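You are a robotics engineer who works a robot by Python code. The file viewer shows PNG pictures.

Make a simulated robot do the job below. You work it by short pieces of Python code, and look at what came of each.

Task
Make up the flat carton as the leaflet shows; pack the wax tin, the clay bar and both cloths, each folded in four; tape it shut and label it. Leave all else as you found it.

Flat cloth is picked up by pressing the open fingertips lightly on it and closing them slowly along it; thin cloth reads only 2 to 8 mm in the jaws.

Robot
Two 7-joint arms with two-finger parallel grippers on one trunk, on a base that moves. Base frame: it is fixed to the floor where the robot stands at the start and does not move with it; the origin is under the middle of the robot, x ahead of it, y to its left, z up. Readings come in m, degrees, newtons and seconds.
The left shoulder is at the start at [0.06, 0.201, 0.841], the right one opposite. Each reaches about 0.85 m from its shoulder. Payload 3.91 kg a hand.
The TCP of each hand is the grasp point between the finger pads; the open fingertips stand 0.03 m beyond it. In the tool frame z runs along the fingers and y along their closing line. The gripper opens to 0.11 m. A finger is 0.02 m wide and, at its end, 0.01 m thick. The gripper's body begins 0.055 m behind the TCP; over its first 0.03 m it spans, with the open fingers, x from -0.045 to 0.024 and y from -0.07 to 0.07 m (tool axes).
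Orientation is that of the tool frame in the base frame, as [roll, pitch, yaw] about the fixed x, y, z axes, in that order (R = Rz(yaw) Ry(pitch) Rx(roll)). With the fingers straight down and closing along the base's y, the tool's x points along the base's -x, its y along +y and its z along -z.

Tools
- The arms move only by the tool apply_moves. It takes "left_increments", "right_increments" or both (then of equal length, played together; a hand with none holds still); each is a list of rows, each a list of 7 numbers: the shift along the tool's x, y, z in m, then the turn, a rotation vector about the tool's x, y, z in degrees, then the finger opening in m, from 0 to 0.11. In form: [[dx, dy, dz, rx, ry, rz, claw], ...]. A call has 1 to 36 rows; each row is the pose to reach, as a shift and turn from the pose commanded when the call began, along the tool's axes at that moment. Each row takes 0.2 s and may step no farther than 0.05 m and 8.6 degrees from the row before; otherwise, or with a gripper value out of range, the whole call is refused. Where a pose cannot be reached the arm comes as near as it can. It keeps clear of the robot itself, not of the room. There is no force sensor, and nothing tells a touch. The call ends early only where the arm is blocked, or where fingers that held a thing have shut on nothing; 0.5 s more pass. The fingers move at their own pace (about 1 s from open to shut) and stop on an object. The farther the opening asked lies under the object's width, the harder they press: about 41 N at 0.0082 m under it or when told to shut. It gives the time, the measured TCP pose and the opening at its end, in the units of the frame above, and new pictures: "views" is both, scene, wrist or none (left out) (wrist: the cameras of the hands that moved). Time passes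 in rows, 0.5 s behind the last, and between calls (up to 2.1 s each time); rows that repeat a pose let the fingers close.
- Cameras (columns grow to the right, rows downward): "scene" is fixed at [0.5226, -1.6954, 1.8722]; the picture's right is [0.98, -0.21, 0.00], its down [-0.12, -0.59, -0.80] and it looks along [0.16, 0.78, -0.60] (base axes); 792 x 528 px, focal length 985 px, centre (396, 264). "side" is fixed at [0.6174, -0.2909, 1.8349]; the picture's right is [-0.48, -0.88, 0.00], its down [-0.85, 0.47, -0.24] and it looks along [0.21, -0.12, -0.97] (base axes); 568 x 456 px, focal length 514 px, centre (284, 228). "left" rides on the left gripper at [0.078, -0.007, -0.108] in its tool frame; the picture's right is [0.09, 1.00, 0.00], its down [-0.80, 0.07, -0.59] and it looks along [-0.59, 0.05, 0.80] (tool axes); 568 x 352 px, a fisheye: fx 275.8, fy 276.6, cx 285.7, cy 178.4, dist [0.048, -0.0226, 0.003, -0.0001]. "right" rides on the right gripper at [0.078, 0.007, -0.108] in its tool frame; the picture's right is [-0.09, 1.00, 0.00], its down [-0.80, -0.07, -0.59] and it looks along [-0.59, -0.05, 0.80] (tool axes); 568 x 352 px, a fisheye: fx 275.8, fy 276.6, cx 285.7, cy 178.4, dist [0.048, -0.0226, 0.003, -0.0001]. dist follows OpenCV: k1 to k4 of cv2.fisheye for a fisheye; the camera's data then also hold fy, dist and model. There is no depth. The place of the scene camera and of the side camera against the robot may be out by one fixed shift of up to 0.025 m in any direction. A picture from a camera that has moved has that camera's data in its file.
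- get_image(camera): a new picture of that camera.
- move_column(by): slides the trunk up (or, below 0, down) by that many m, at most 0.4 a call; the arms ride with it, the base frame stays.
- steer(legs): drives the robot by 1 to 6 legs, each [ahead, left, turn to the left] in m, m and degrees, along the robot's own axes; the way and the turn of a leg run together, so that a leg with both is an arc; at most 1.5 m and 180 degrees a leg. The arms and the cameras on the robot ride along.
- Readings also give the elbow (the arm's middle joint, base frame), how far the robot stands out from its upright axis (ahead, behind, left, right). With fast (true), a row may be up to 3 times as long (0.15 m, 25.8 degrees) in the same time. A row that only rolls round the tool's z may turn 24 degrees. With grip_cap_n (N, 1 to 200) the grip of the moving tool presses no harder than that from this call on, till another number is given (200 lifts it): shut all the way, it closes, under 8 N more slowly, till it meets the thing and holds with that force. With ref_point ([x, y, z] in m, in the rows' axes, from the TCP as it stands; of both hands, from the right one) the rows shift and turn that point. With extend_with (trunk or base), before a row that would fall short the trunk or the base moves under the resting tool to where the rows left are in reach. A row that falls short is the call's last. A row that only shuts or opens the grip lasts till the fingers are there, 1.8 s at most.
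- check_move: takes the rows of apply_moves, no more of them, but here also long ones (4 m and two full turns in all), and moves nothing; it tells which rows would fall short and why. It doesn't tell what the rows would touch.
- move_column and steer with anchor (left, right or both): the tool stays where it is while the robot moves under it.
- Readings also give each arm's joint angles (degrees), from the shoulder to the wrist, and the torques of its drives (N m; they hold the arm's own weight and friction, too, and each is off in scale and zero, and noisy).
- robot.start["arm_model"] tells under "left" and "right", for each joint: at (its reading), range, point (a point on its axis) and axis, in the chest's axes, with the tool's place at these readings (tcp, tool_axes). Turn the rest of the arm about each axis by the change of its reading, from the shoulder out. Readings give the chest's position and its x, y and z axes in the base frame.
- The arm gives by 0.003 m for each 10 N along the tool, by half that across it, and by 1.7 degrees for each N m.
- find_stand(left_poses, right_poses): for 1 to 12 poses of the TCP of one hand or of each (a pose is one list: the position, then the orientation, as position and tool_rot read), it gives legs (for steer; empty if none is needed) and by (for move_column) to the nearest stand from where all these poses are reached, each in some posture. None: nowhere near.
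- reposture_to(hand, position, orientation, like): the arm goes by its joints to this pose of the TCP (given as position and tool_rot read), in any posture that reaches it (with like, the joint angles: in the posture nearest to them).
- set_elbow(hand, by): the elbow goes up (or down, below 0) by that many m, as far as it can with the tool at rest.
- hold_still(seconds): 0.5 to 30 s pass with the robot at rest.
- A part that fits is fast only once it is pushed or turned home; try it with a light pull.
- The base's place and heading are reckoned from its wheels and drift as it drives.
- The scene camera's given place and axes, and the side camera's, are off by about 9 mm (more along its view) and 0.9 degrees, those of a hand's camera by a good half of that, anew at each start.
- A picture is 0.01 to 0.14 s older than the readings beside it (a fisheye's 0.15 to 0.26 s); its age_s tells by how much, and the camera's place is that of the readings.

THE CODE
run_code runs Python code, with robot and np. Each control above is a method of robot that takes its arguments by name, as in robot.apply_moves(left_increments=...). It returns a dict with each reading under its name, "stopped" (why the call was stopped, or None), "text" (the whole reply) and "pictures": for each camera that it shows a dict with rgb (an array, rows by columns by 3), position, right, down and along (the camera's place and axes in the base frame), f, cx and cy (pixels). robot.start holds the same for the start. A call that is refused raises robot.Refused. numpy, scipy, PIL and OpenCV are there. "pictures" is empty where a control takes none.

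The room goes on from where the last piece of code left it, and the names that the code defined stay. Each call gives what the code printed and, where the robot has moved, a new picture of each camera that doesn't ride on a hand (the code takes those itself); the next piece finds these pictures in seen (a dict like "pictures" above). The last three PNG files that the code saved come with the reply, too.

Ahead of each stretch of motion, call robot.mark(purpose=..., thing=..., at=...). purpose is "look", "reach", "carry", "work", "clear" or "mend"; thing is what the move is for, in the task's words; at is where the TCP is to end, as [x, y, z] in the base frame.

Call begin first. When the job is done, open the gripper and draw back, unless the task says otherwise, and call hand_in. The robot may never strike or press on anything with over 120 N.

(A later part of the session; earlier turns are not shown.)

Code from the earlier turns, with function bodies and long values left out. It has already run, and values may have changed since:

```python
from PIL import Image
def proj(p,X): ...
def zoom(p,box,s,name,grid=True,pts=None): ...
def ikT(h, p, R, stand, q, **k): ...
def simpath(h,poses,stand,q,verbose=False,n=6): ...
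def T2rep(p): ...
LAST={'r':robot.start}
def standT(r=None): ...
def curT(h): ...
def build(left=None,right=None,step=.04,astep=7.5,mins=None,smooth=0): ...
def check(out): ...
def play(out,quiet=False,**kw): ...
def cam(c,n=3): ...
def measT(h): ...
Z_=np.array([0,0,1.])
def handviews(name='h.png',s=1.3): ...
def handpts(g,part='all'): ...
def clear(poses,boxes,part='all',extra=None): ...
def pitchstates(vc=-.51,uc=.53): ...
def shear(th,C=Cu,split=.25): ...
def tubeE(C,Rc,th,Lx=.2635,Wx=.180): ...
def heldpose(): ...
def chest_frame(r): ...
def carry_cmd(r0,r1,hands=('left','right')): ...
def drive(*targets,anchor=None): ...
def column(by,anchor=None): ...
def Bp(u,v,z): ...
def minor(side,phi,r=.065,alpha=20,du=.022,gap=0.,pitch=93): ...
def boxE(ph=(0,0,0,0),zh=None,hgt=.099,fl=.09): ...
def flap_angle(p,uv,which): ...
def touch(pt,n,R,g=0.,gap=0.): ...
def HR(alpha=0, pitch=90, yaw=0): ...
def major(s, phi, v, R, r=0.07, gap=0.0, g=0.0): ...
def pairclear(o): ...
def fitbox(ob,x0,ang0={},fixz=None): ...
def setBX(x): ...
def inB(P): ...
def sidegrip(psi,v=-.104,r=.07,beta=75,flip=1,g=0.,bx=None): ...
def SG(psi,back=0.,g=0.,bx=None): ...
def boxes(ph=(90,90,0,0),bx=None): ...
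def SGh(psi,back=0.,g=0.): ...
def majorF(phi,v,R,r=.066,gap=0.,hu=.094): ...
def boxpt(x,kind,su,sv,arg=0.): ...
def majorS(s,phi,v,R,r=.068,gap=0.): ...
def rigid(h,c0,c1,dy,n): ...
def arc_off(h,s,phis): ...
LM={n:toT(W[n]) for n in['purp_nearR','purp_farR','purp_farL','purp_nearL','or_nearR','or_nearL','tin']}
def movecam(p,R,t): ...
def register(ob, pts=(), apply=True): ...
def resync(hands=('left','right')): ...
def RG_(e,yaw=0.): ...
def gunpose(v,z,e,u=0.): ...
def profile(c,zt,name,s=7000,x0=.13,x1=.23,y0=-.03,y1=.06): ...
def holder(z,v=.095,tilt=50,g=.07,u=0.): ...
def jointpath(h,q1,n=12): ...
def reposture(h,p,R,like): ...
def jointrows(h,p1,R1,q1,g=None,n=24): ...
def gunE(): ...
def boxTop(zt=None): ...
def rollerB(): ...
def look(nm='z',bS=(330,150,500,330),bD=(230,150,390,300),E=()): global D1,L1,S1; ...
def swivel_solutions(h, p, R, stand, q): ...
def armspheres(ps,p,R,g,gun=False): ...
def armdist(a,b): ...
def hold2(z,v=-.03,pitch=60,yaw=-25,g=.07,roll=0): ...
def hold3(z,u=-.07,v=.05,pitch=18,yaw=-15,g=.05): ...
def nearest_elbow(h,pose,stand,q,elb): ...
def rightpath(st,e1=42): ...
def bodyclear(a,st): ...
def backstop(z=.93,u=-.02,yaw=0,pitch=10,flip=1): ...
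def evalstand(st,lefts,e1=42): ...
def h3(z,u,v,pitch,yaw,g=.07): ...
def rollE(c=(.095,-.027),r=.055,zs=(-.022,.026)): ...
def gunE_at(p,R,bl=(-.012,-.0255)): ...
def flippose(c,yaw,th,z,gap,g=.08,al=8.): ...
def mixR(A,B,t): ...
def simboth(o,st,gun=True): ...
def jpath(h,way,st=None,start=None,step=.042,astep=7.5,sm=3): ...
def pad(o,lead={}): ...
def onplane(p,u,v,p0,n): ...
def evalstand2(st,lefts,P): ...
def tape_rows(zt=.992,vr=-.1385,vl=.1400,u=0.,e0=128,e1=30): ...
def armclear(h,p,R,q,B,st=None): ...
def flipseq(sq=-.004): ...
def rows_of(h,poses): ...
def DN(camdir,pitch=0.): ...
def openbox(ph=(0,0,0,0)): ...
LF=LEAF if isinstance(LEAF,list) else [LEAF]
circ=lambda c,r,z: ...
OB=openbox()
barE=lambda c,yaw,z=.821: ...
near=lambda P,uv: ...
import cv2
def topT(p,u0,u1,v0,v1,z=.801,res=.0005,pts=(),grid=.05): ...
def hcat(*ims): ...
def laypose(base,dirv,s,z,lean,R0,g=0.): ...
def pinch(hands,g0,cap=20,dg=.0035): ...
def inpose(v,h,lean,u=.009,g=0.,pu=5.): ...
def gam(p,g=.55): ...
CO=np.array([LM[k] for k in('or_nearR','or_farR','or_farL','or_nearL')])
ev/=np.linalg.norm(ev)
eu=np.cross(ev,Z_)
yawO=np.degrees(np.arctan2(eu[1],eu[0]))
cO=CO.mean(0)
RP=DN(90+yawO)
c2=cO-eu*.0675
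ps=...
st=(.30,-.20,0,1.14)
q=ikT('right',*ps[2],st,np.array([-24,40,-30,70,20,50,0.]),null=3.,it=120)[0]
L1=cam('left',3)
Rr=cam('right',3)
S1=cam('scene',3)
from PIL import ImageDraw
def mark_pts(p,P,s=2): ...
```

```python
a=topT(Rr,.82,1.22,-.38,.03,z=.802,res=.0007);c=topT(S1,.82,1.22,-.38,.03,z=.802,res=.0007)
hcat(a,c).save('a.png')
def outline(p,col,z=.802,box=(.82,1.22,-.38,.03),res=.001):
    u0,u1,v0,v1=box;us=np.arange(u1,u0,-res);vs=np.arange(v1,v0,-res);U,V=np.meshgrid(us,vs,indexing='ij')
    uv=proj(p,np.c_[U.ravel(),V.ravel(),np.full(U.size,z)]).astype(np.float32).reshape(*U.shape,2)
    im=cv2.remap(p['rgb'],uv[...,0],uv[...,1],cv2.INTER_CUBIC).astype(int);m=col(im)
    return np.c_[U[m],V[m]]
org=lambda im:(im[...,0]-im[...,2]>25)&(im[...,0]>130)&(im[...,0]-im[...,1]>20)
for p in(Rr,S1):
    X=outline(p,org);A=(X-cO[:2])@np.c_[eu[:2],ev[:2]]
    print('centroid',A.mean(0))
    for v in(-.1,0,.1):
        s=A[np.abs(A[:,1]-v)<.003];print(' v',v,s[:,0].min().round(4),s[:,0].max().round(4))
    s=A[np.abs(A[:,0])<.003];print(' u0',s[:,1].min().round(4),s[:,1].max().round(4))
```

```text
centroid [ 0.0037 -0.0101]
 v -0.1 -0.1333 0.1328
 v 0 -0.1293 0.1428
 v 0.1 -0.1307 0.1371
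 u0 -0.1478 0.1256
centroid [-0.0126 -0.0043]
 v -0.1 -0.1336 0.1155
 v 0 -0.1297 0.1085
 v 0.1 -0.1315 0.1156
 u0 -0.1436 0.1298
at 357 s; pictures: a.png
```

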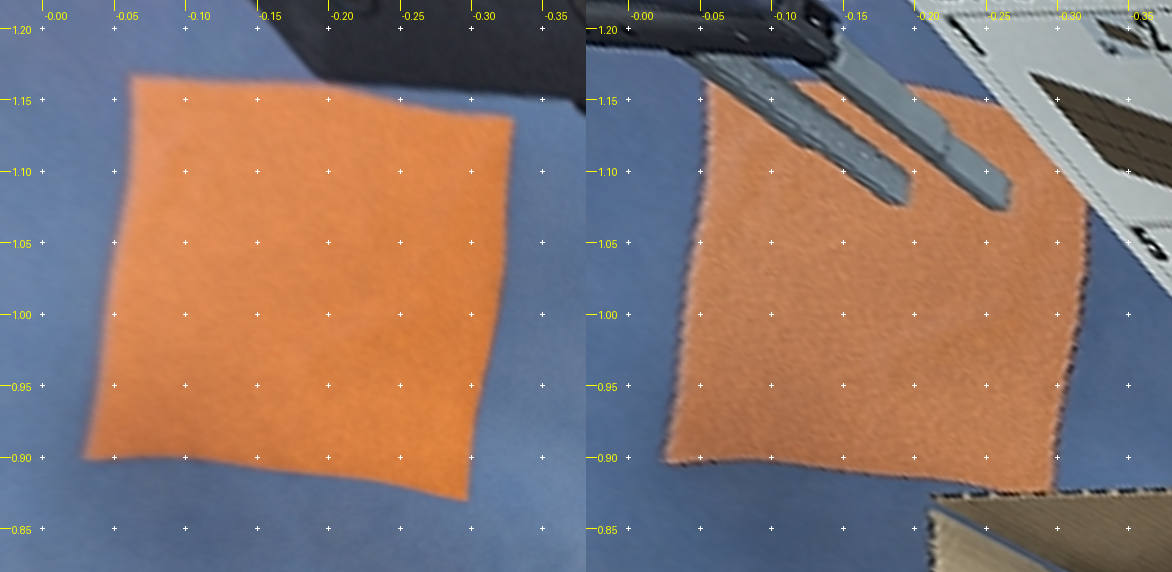

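```python
bL=cO+eu*.003+ev*(.1-.008);bR=cO+ev*(-.1-.008)
WL=[(np.array([.95,.01,.985]),mixR(curT('left')[1],RP,.5),.05),(np.r_[bL[:2],.91],RP,.05),(np.r_[bL[:2],.86],RP,.05)]
WR=[(np.array([.915,-.42,1.03]),DN(130),.045),(np.r_[bR[:2],.91],RP,.05),(np.r_[bR[:2],.86],RP,.05)]
o=build(left=WL,right=WR,step=[.04,.04,.025],astep=8,smooth=2)
print(clear(o['right'],LF+OB));check(o);simboth(o,standT(),gun=False);
```

```text
[0.049 0.044 0.044 0.052 0.059 0.07  0.083 0.099 0.121 0.144 0.169 0.195 0.215 0.225 0.226]
15 rows: every row is in reach
left err 0.0000 mar 41 [[-18.0, 38.0, -30.0, 96.0, -2.0, 48.0, -95.0], [-16.0, 43.0, -25.0, 89.0, -4.0, 50.0, -91.0], [-15.0, 49.0, -21.0, 81.0, -6.0, 53.0, -87.0], [-14.0, 59.0, -17.0, 69.0, -7.0, 55.0, -84.0], [-13.0, 71.0, -13.0, 54.0, -9.0, 59.0, -82.0]] [-11.  77. -12.  50. -10.  57. -81.]
right err 0.0000 mar 38 [[-7.0, 32.0, -32.0, 86.0, -0.0, 64.0, -13.0], [-17.0, 36.0, -36.0, 88.0, 3.0, 59.0, 14.0], [-25.0, 43.0, -39.0, 87.0, 7.0, 56.0, 41.0], [-28.0, 58.0, -40.0, 77.0, 16.0, 55.0, 67.0], [-27.0, 73.0, -40.0, 62.0, 23.0, 57.0, 91.0]] [-25.  80. -39.  58.  24.  54.  94.]
arms [0.273, 0.273, 0.273, 0.273, 0.273, 0.273, 0.273, 0.245, 0.202, 0.16, 0.121, 0.086, 0.061, 0.049, 0.046]
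at 357 s; pictures: scene, side
```

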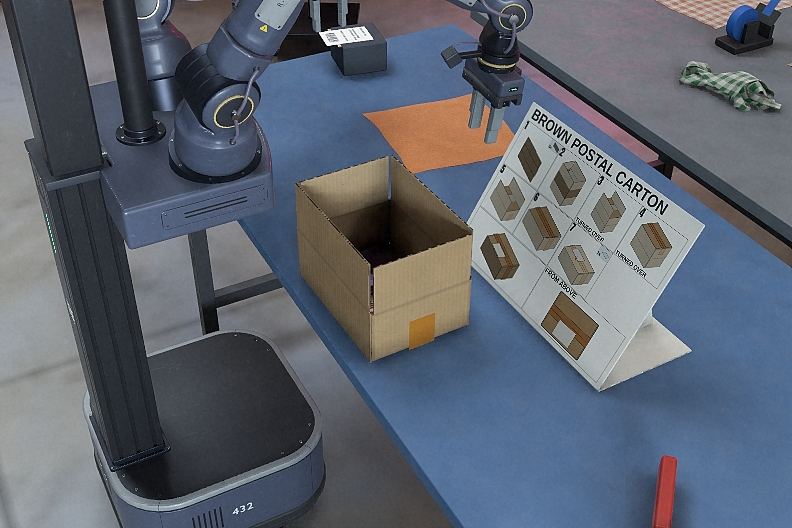

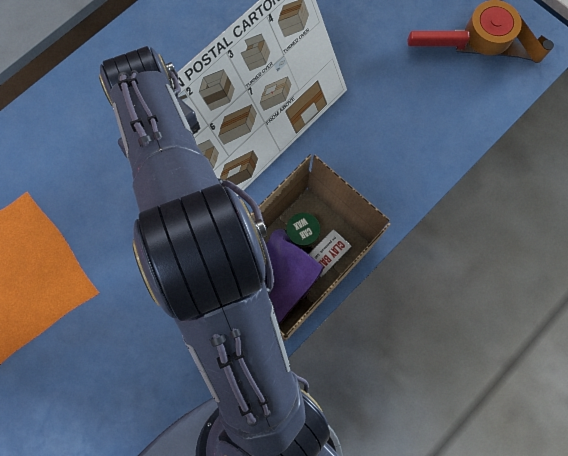

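```python
robot.mark(purpose='reach',thing='orange cloth',at=list(T2rep(np.r_[bR[:2],.8275])))
r=play(o)
L1=cam('left',2);Rr=cam('right',2)
hcat(topT(L1,.82,1.22,-.38,.03,z=.802,res=.0007,pts=[measT('left')[0],measT('right')[0]]),topT(Rr,.82,1.22,-.38,.03,z=.802,res=.0007,pts=[measT('left')[0],measT('right')[0]])).save('a.png')
for p in(L1,Rr):
    X=outline(p,org);A=(X-cO[:2])@np.c_[eu[:2],ev[:2]]
    for v in(-.108,0,.092):
        s=A[np.abs(A[:,1]-v)<.003]
        if len(s): print(' v',v,s[:,0].min().round(4),s[:,0].max().round(4))
    s=A[np.abs(A[:,0])<.003];print(' u0',s[:,1].min().round(4),s[:,1].max().round(4))
```

```text
t 360.5 stopped None stand [ 0.397 -0.183 -0.339  1.141]
  left [ 1.0287 -0.0801  0.8605] dev [-0.0033  0.0008  0.0005] 0.4 g 0.051 q [-16  77 -23  53   3  55 -87] tq [-7.59, -18.19, -0.76, -5.81, -0.11, -0.06, 0.15]
  right [ 1.0078 -0.2768  0.8617] dev [-0.0013  0.0028  0.0017] 0.3 g 0.0491 q [-26  79 -41  59  26  54  93] tq [-6.46, -19.49, -1.92, -5.35, -0.04, 0.02, -0.04]
 v 0.092 -0.128 0.1359
 u0 0.0061 0.1285
 v -0.108 -0.1356 0.1308
 v 0 -0.1302 -0.1061
 u0 -0.1438 -0.0263
at 361 s; pictures: scene, side, a.png
```

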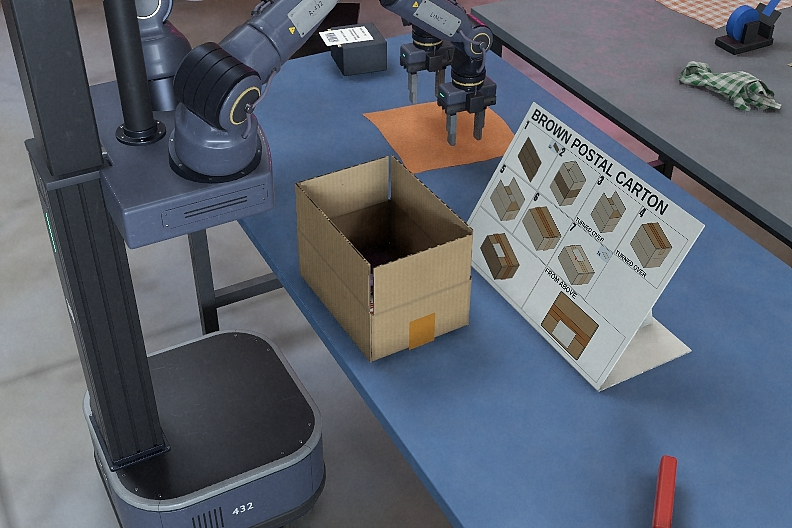

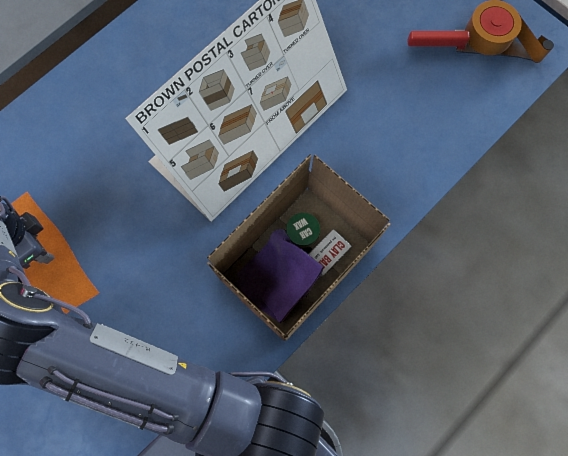

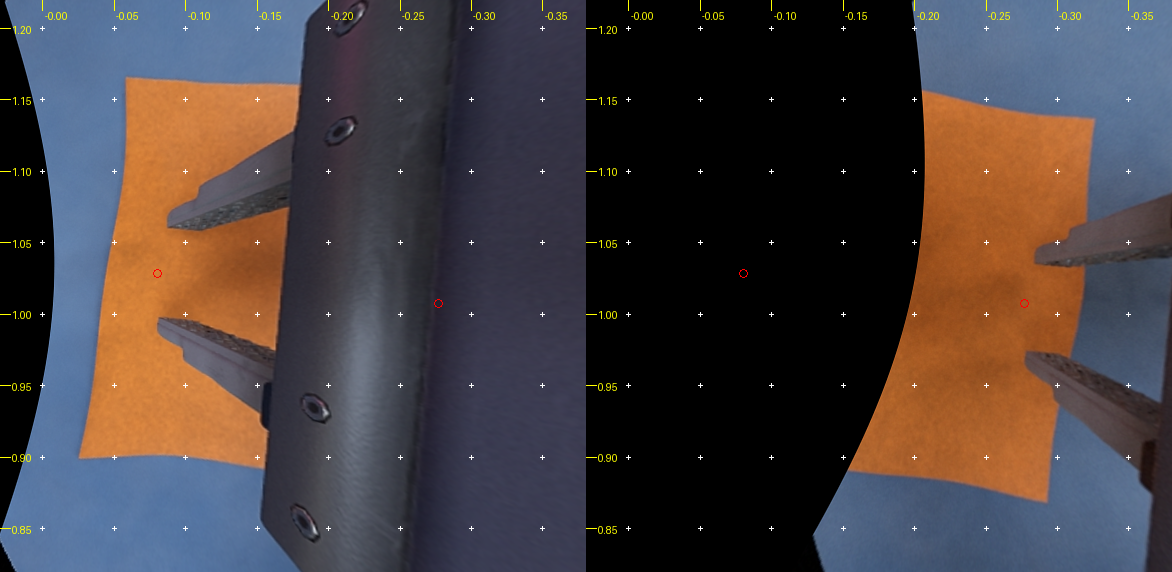

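```python
resync()
bL=cO+eu*.004+ev*(.1-.008);bR=cO-eu*.002+ev*(-.1-.008)
tq0={h:np.array(LAST['r'][h+'_joint torques']) for h in('left','right')}
o=build(left=[(np.r_[bL[:2],.838],RP,.05),(np.r_[bL[:2],.8275],RP,.05)],right=[(np.r_[bR[:2],.838],RP,.05),(np.r_[bR[:2],.8275],RP,.05)],step=[.015,.005])
r=play(o)
handviews('h.png');
```

```text
t 362.4 stopped None stand [ 0.397 -0.183 -0.339  1.141]
  left [ 1.0328 -0.0813  0.8312] dev [-0.0002 -0.0003  0.0037] 0.4 g 0.0499 q [-15  81 -23  49   3  54 -87] tq [-6.51, -14.84, -0.5, -4.34, 0.01, -0.2, 0.12]
  right [ 1.0067 -0.2793  0.8312] dev [-0.0004  0.      0.0037] 0.3 g 0.0491 q [-25  83 -41  58  28  52  93] tq [-5.49, -15.61, -1.02, -4.2, 0.23, -0.35, 0.02]
at 362 s; pictures: scene, side, h.png
```

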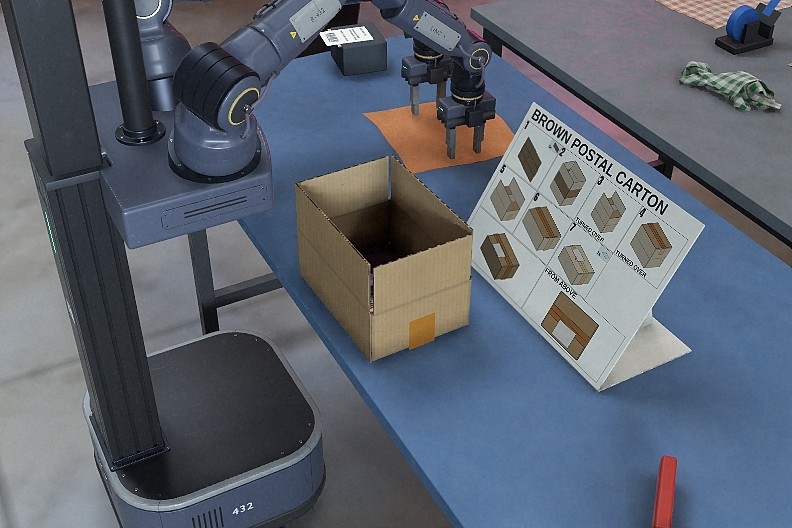

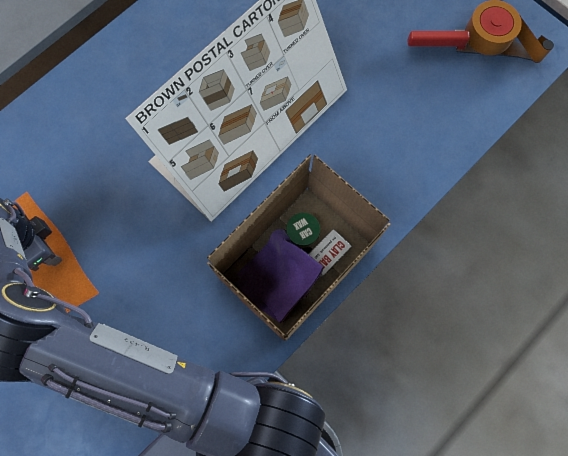

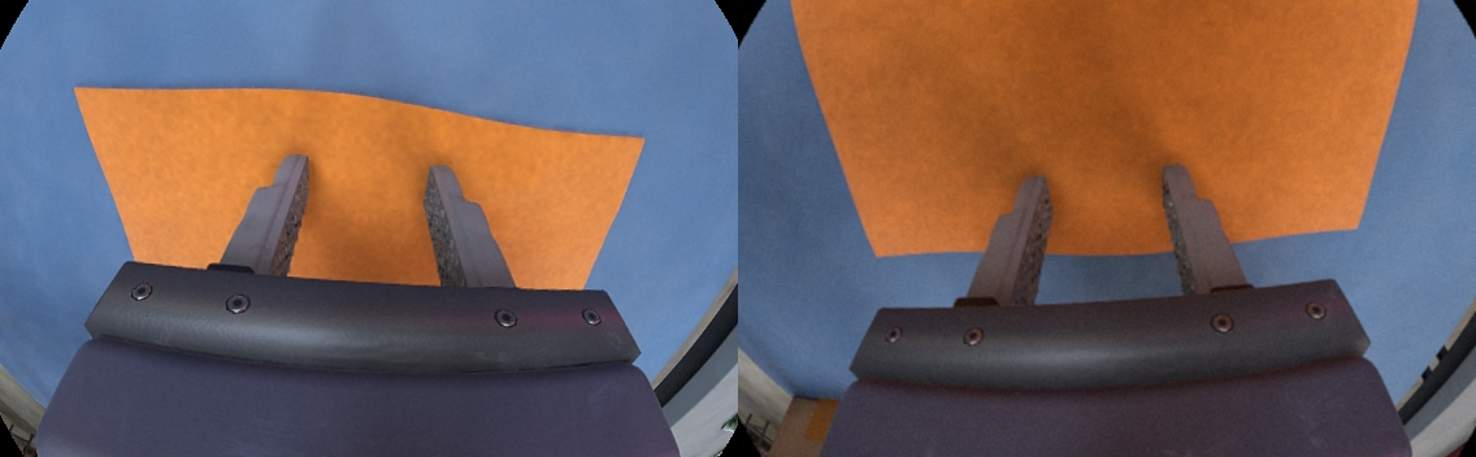

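```python
robot.mark(purpose='work',thing='orange cloth',at=list(T2rep(np.r_[bR[:2],.965])))
r=pinch(['left','right'],.05)
handviews('h.png');
```

```text
t 369.3 stopped None stand [ 0.397 -0.183 -0.339  1.141]
  left [ 1.0329 -0.0804  0.8312] dev [-0.0001  0.0001  0.004 ] 0.6 g 0.0023 q [-15  80 -22  50   3  53 -87] tq [-5.7, -15.5, -1.11, -3.95, -0.24, -0.08, 0.11]
  right [ 1.0071 -0.2782  0.8314] dev [-0.      0.0007  0.0042] 0.3 g 0.0023 q [-25  83 -41  58  28  51  92] tq [-4.48, -14.9, -1.38, -2.81, -0.07, 0.29, 0.0]
at 369 s; pictures: scene, side, h.png
```

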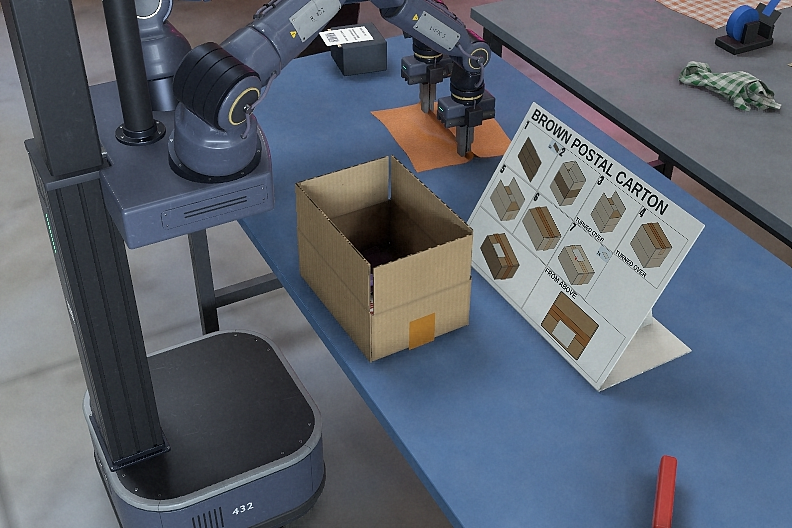

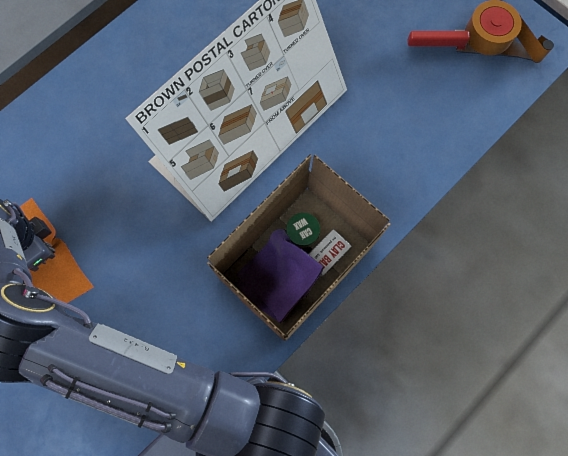

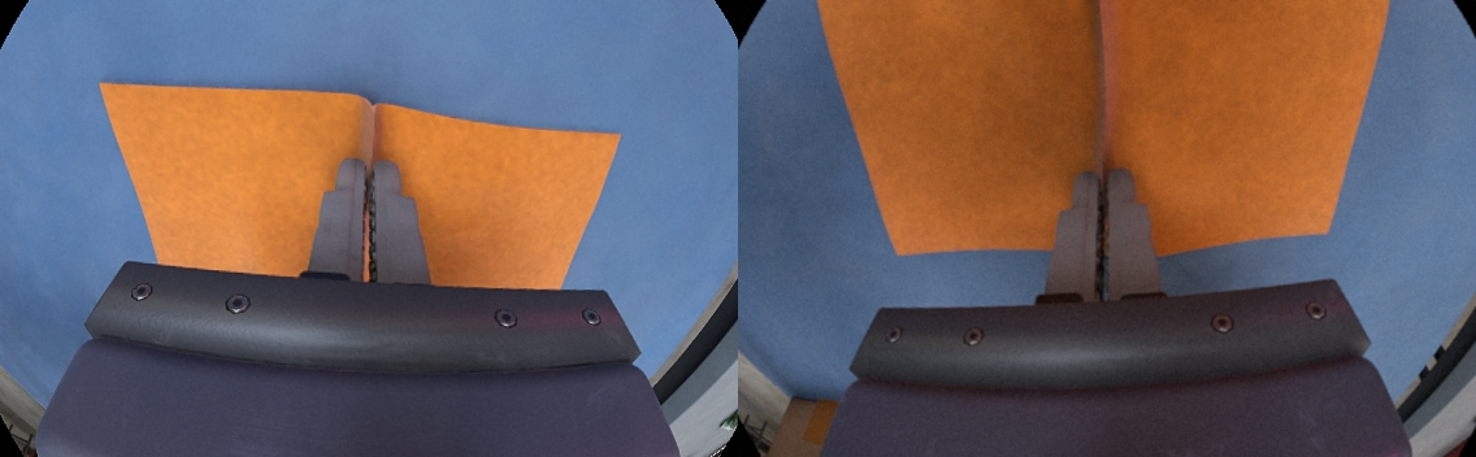

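```python
o=build(left=[(np.r_[bL[:2],.85],RP,0.),(np.r_[bL[:2],.965],RP,0.)],right=[(np.r_[bR[:2],.85],RP,0.),(np.r_[bR[:2],.965],RP,0.)],step=[.012,.02])
r=play(o)
handviews('h.png');S1=cam('scene',3);zoom(S1,(350,30,550,190),5,'a.png')
```

```text
t 371.4 stopped None stand [ 0.397 -0.183 -0.339  1.141]
  left [ 1.032  -0.0811  0.9657] dev [-0.001  -0.0002  0.0007] 0.3 g 0.0023 q [-20  67 -24  53   2  65 -87] tq [-6.93, -17.2, -1.04, -6.42, -0.22, -0.02, 0.17]
  right [ 1.0058 -0.2796  0.9655] dev [-0.0013 -0.0003  0.0005] 0.1 g 0.0023 q [-32  69 -45  62  24  63  94] tq [-5.54, -17.94, -2.49, -6.37, -0.17, 0.13, 0.0]
at 372 s; pictures: scene, side, h.png, a.png
```

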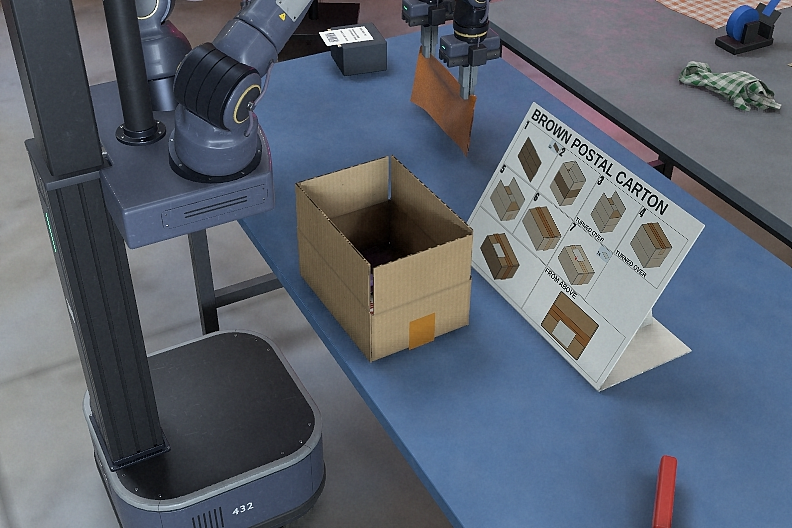

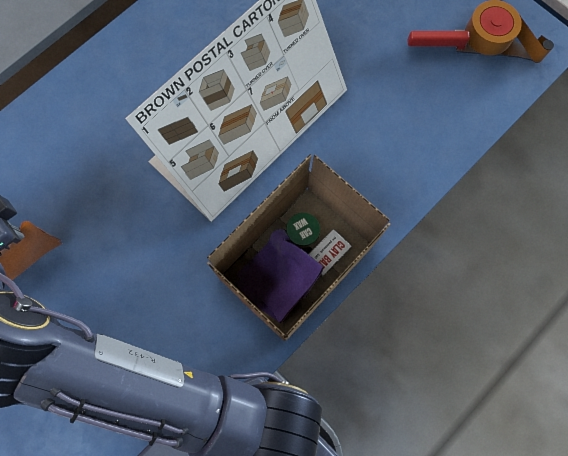

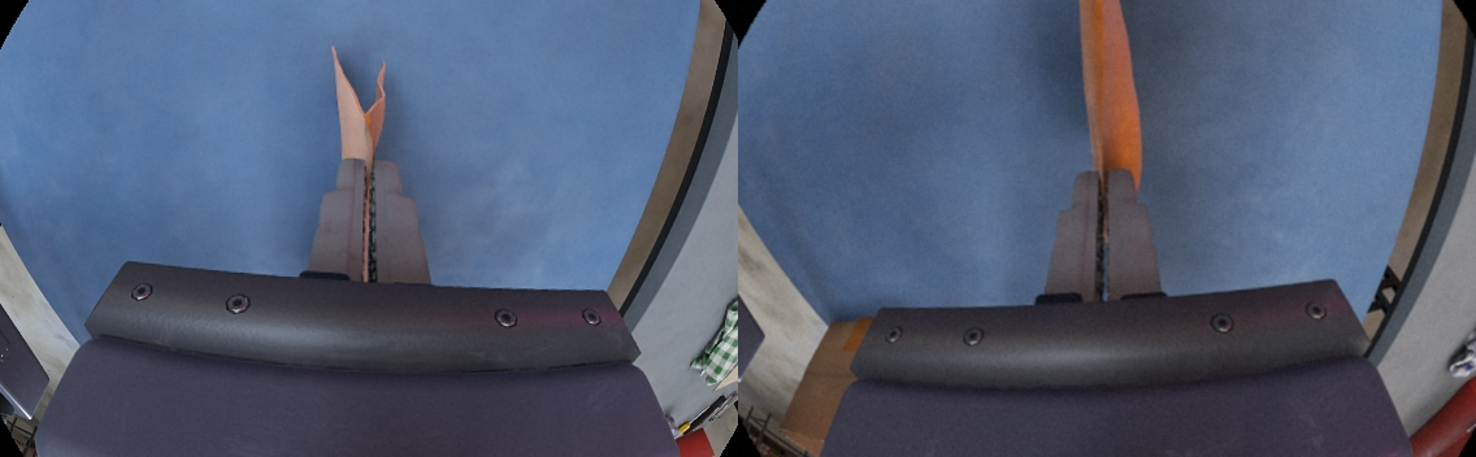

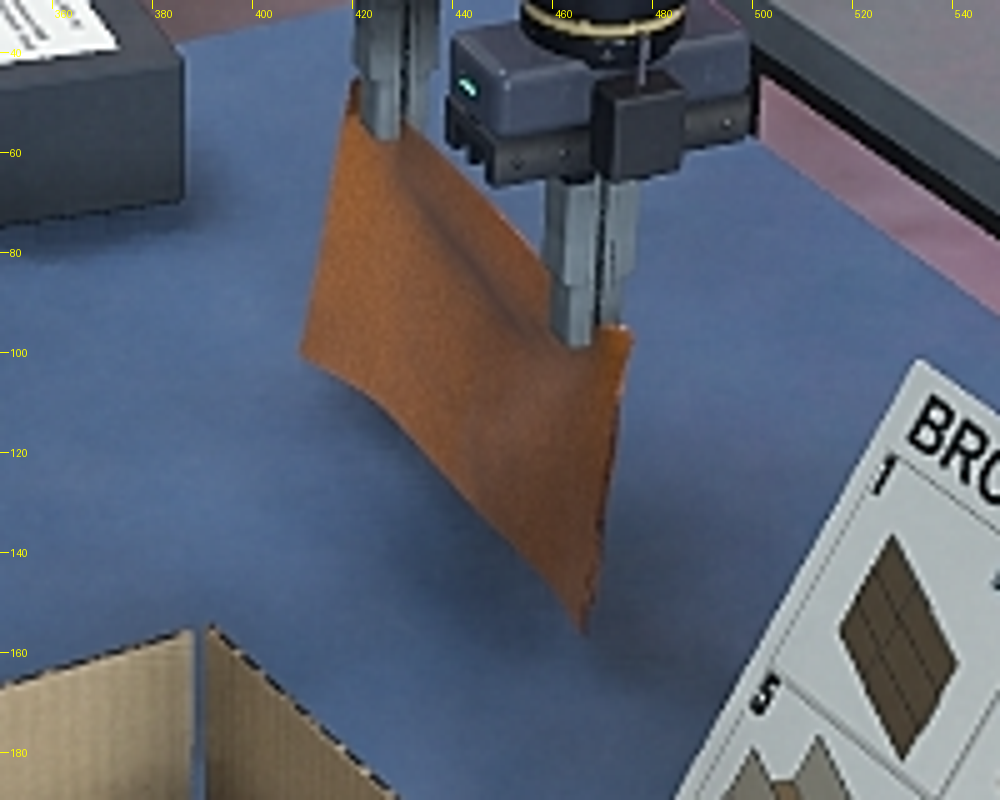

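```python
KS=[(.008,.926,2),(.034,.912,8),(.08,.886,18),(.12,.85,30),(.147,.824,38),(.156,.816,40)]
o=build(left=[laypose(bL,-eu,*k,RP) for k in KS],right=[laypose(bR,-eu,*k,RP) for k in KS],step=.016,astep=5)
check(o);simboth(o,standT(),gun=False);print(clear(o['right'],LF+OB))
print(min((p+handpts(0.02,'all')@R.T)[:,2].min() for p,R,g in o['right']))
```

```text
16 rows: every row is in reach
left err 0.0000 mar 30 [[-20.0, 66.0, -23.0, 58.0, 1.0, 60.0, -86.0], [-22.0, 58.0, -21.0, 81.0, -4.0, 37.0, -82.0], [-27.0, 55.0, -25.0, 101.0, -11.0, 10.0, -74.0], [-34.0, 64.0, -34.0, 116.0, -9.0, -21.0, -67.0]] [-36.  74. -34. 122.  -1. -42. -67.]
right err 0.0000 mar 30 [[-33.0, 69.0, -44.0, 65.0, 24.0, 58.0, 94.0], [-40.0, 65.0, -44.0, 85.0, 27.0, 37.0, 91.0], [-45.0, 63.0, -40.0, 104.0, 35.0, 11.0, 85.0], [-37.0, 63.0, -22.0, 117.0, 38.0, -23.0, 81.0]] [-31.  70. -13. 122.  35. -45.  85.]
arms [0.046, 0.046, 0.046, 0.046, 0.046, 0.046, 0.046, 0.046, 0.046, 0.046, 0.047, 0.047, 0.046, 0.035, 0.022, 0.012]
[0.224 0.223 0.223 0.223 0.225 0.227 0.227 0.219 0.21  0.202 0.196 0.191 0.188 0.186 0.185 0.184]
0.8031442478062691
at 373 s; pictures: scene, side
```

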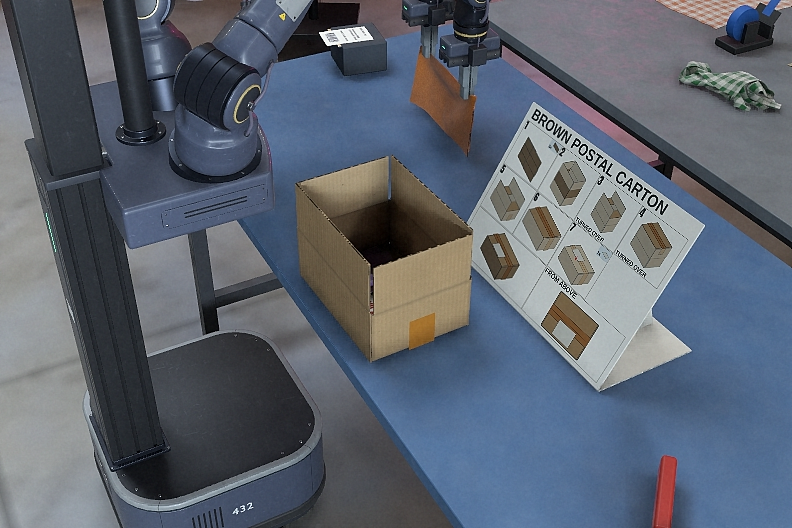

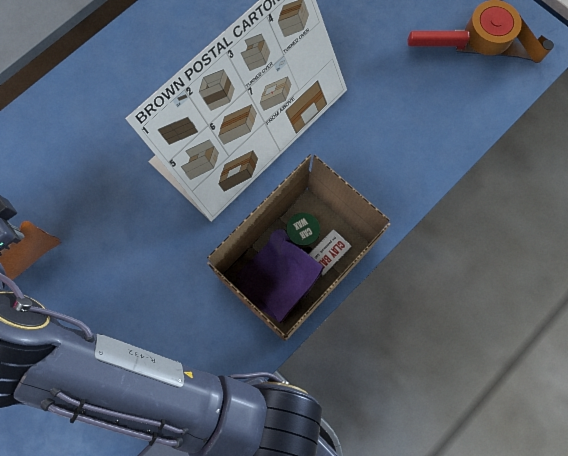

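```python
KS=[(.008,.926,2),(.034,.912,8),(.08,.886,17),(.12,.85,27),(.146,.824,34),(.154,.815,36)]
o=build(left=[laypose(bL,-eu,*k,RP) for k in KS],right=[laypose(bR,-eu,*k,RP) for k in KS],step=.016,astep=5)
rr=check(o)
robot.mark(purpose='work',thing='orange cloth',at=list(T2rep(o['right'][-1][0])))
r=play(o)
handviews('h.png');S1=cam('scene',3);zoom(S1,(330,50,530,190),5,'a.png');print(r['left_elbow'],r['right_elbow'])
```

```text
16 rows: every row is in reach
t 376.2 stopped None stand [ 0.397 -0.183 -0.339  1.14 ]
  left [ 0.861  -0.0632  0.8391] dev [-0.0012  0.0007 -0.0002] 0.3 g 0.0023 q [-28  66 -26 121   5 -35 -83] tq [-4.61, -12.81, -1.44, -1.29, -0.01, -0.73, 0.13]
  right [ 0.8352 -0.2622  0.8392] dev [-0.0011  0.     -0.0001] 0.1 g 0.0021 q [-39  70 -22 121  30 -34  95] tq [-3.3, -14.12, -1.2, -1.01, 0.05, -0.59, -0.03]
[0.751, 0.107, 1.317] [0.758, -0.059, 1.317]
at 376 s; pictures: scene, side, h.png, a.png
```

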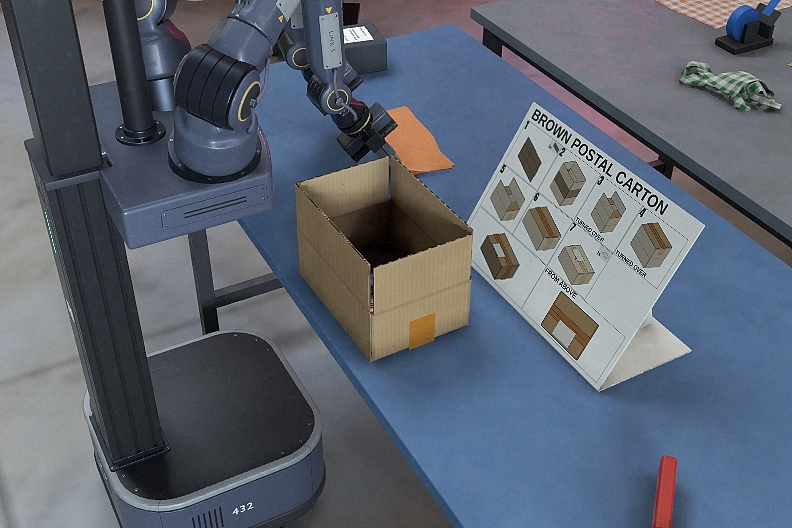

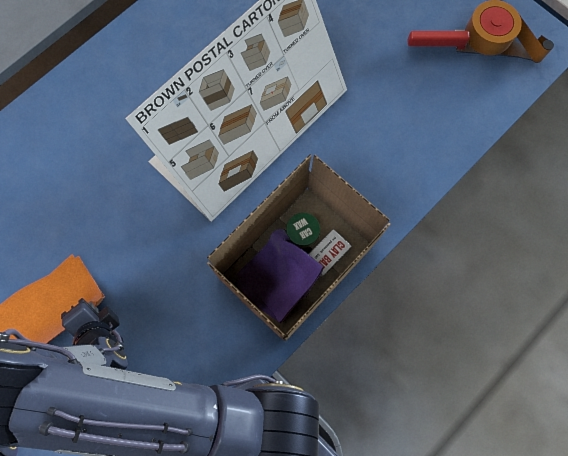

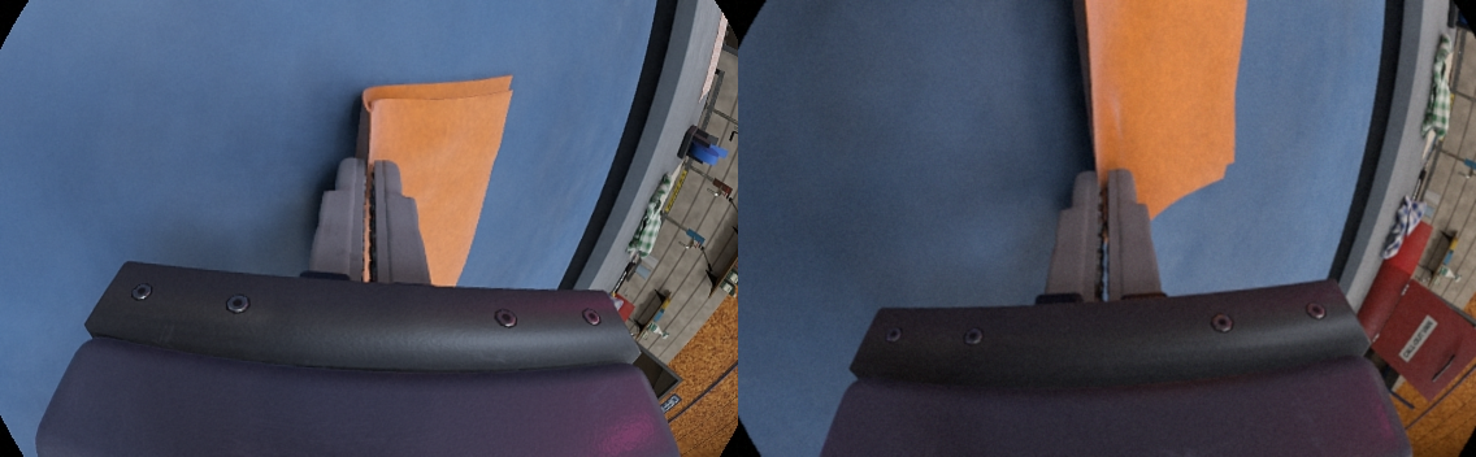

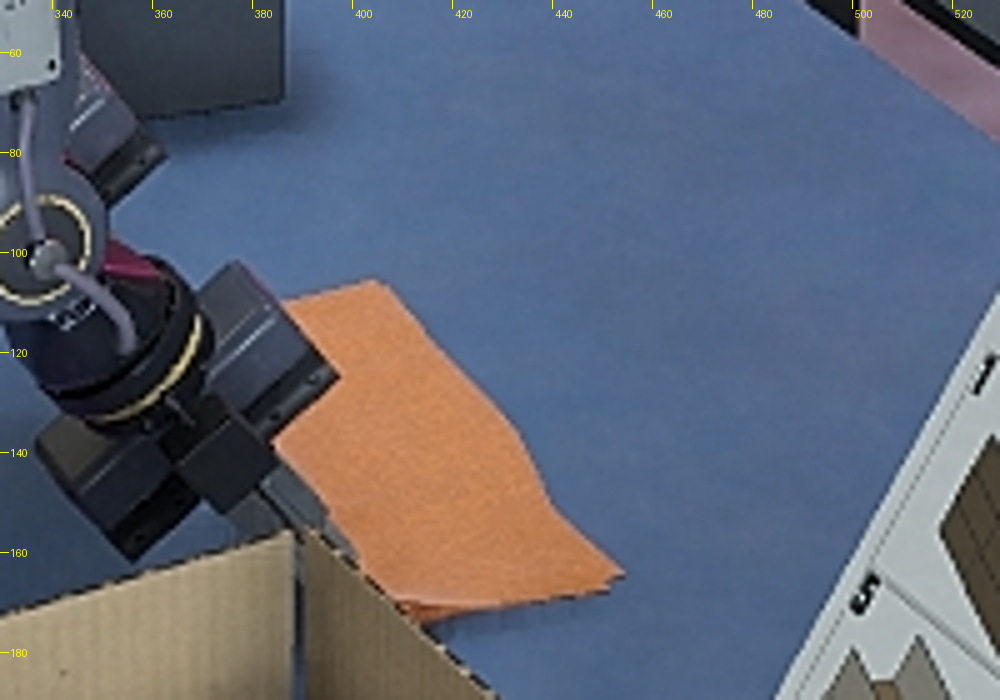

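```python
pl,Rl,_=curT('left');pr,Rr_,_=curT('right')
back=-eu*.028+Z_*.014
c2=(bL+bR)/2-eu*.098
R2=DN(180+yawO)
WL=[(pl+Z_*.001,Rl,.018),(pl+back,Rl,.02),(pl+back+np.array([0,.02,.06]),mixR(Rl,RP,.35),.025),(np.array([.82,.05,1.0]),DN(90),.03),(np.array([.82,.07,1.03]),DN(90),.03)]
WR=[(pr+Z_*.001,Rr_,.018),(pr+back,Rr_,.02),(pr+back+np.array([0.005,.0,.06]),mixR(Rr_,RP,.35),.03),(np.r_[c2[:2]+[-.03,-.04],.93],DN(150+yawO),.055),(np.r_[c2[:2],.90],R2,.06)]
o=build(left=WL,right=WR,step=[.01,.016,.035,.04,.03],astep=8,mins=[2,1,1,1,1])
o1={h:v[:4] for h,v in o.items()}
check(o);simboth(o,standT(),gun=False);print(clear(o['right'],LF+OB))
```

```text
19 rows: every row is in reach
left err 0.0000 mar 25 [[-28.0, 67.0, -26.0, 121.0, 4.0, -34.0, -82.0], [-32.0, 56.0, -30.0, 127.0, -1.0, -23.0, -79.0], [-28.0, 39.0, -29.0, 122.0, -12.0, 10.0, -78.0], [-19.0, 31.0, -24.0, 115.0, -15.0, 32.0, -80.0], [-15.0, 26.0, -21.0, 110.0, -16.0, 45.0, -83.0]] [-13.  23. -20. 109. -17.  48. -84.]
right err 0.0000 mar 26 [[-38.0, 70.0, -21.0, 120.0, 32.0, -34.0, 92.0], [-40.0, 58.0, -20.0, 125.0, 44.0, -24.0, 78.0], [-53.0, 58.0, -41.0, 114.0, 45.0, 14.0, 58.0], [-48.0, 62.0, -40.0, 97.0, 29.0, 35.0, 48.0], [-41.0, 67.0, -32.0, 81.0, 16.0, 46.0, 33.0]] [-38.  70. -28.  75.  11.  47.  23.]
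arms [0.04, 0.044, 0.044, 0.043, 0.056, 0.066, 0.07, 0.076, 0.08, 0.086, 0.093, 0.102, 0.111, 0.12, 0.129, 0.134, 0.142, 0.144, 0.147]
[0.184 0.184 0.184 0.184 0.185 0.185 0.188 0.194 0.2   0.201 0.206 0.214 0.225 0.237 0.252 0.264 0.274 0.286 0.299]
at 376 s; pictures: scene, side
```

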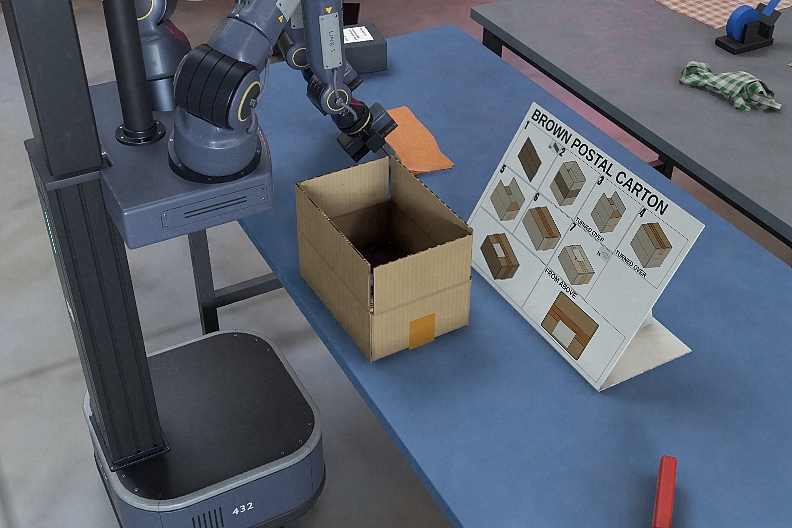

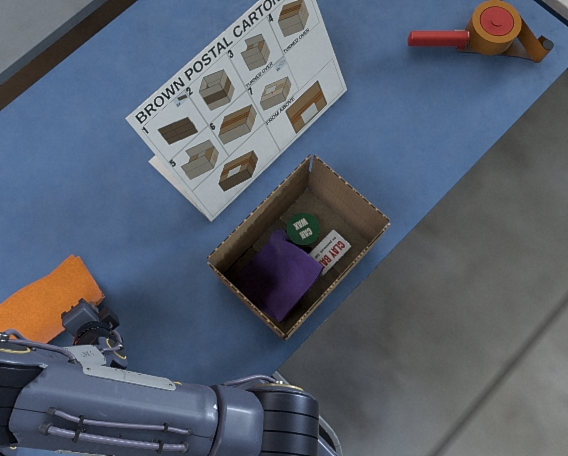

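```python
robot.mark(purpose='clear',thing='orange cloth',at=list(T2rep(o['right'][6][0])))
play({h:v[:7] for h,v in o.items()},quiet=True)
robot.mark(purpose='reach',thing='orange cloth',at=list(T2rep(np.r_[c2[:2],.8285])))
r=play({h:v[7:] for h,v in o.items()})
Rr=cam('right',3);S1=cam('scene',3)
hcat(topT(Rr,.78,1.08,-.35,.03,z=.803,res=.0006,pts=[measT('right')[0]]),topT(S1,.78,1.08,-.35,.03,z=.803,res=.0006,pts=[measT('right')[0]])).save('a.png')
zoom(Rr,(0,0,568,352),2,'b.png',grid=False)
```

```text
t 383.4 stopped None stand [ 0.397 -0.183 -0.339  1.141]
  left [0.8196 0.0709 1.0298] dev [-0.0004  0.0009 -0.0002] 0.4 g 0.0286 q [-28  26 -38 110  -6  46 -93] tq [-3.99, -7.15, -0.15, -4.93, -0.05, -0.11, 0.1]
  right [ 0.9215 -0.1707  0.9009] dev [-0.001  -0.0004  0.0009] 0.4 g 0.0595 q [-36  68 -22  76   4  46  28] tq [-5.07, -17.77, -0.48, -5.06, -0.11, 0.04, -0.04]
at 383 s; pictures: scene, side, a.png, b.png
```

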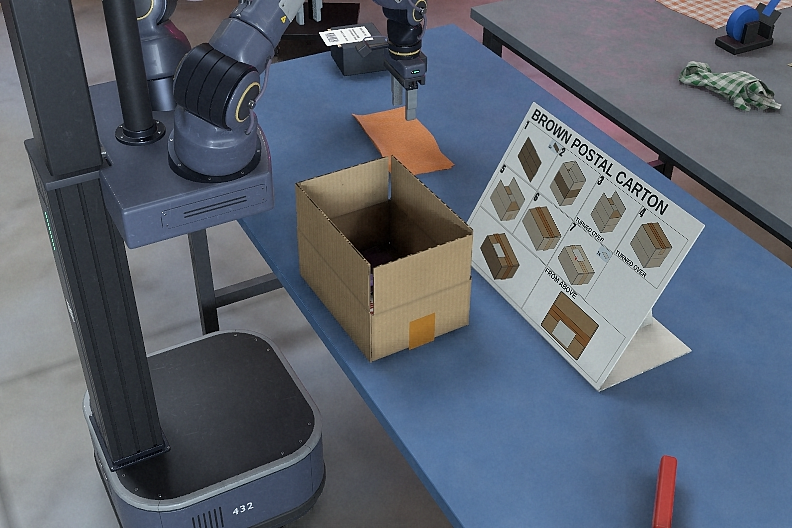

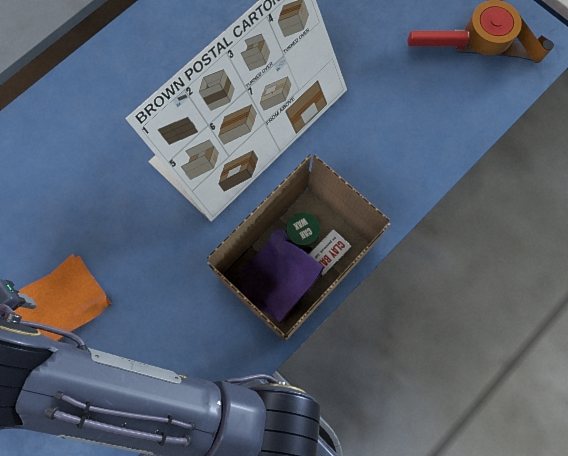

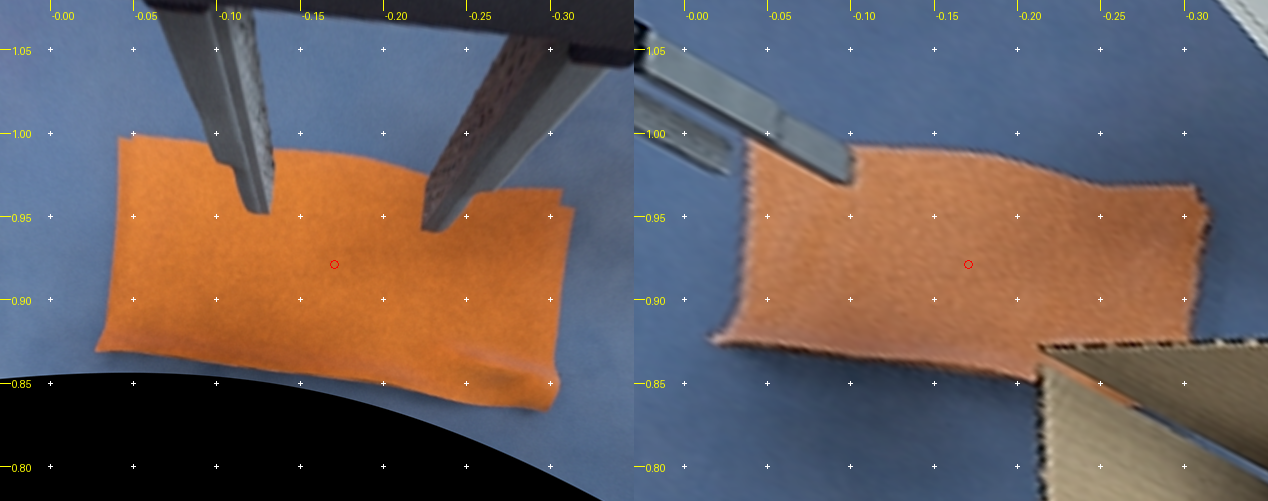

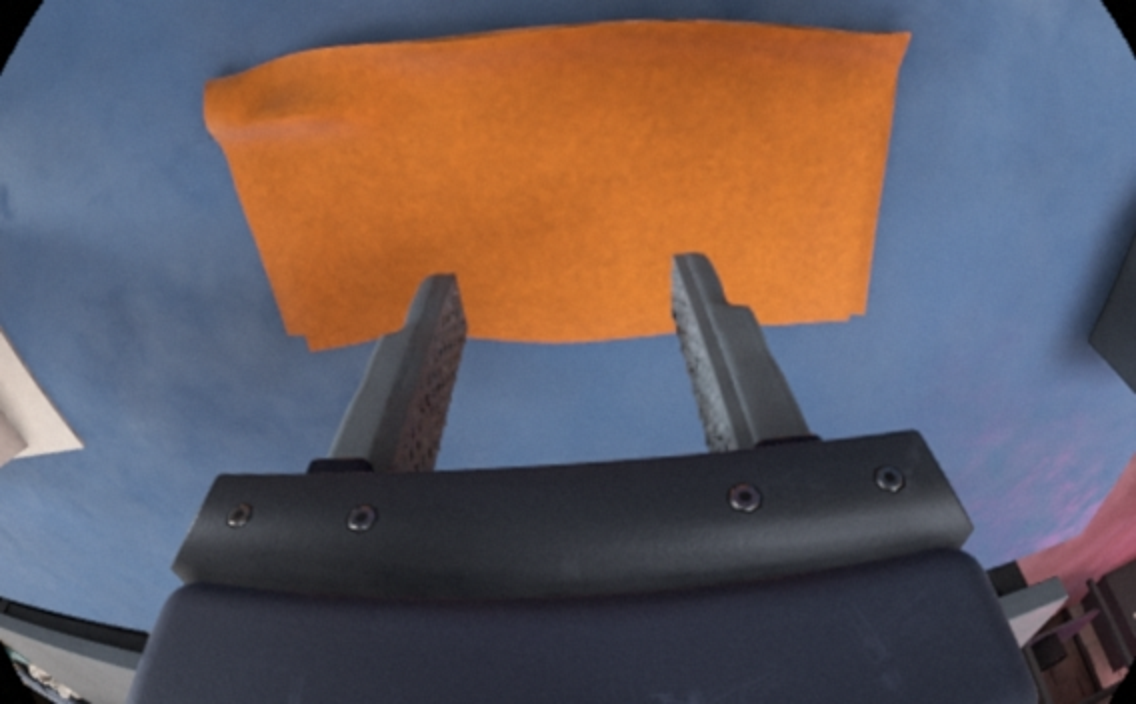

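```python
c2=np.array([.9215,-.1725,0]);R2=DN(180-6.3)
o=build(right=[(np.r_[c2[:2],.842],R2,.06),(np.r_[c2[:2],.8285],R2,.06)],step=[.022,.005])
r=play(o)
robot.mark(purpose='work',thing='orange cloth',at=list(T2rep(np.r_[c2[:2],.975])))
r=pinch(['right'],.06)
Rr=cam('right',2);zoom(Rr,(0,0,568,352),2,'b.png',grid=False)
```

```text
t 384.8 stopped None stand [ 0.397 -0.183 -0.339  1.141]
  left [0.8195 0.0707 1.03  ] dev [-0.0005  0.0007  0.    ] 0.4 g 0.0286 q [-28  26 -38 110  -6  46 -93] tq [-3.79, -6.92, -0.08, -5.15, -0.06, -0.18, 0.1]
  right [ 0.9211 -0.1724  0.8319] dev [-0.0004  0.0001  0.0034] 0.3 g 0.0593 q [-33  76 -22  74   4  40  28] tq [-4.49, -15.44, 0.43, -3.92, 0.08, -0.19, -0.03]
t 391.2 stopped None stand [ 0.397 -0.183 -0.339  1.141]
  left [0.8194 0.0709 1.0299] dev [-0.0006  0.0009 -0.0001] 0.4 g 0.0286 q [-28  26 -38 110  -6  46 -93] tq [-3.95, -7.15, -0.08, -5.15, -0.09, -0.1, 0.13]
  right [ 0.921  -0.1721  0.832 ] dev [0.0002 0.0003 0.0039] 0.4 g 0.0104 q [-33  76 -21  74   4  39  28] tq [-4.12, -15.38, -0.3, -3.6, -0.1, 0.01, -0.05]
at 391 s; pictures: scene, side, b.png
```

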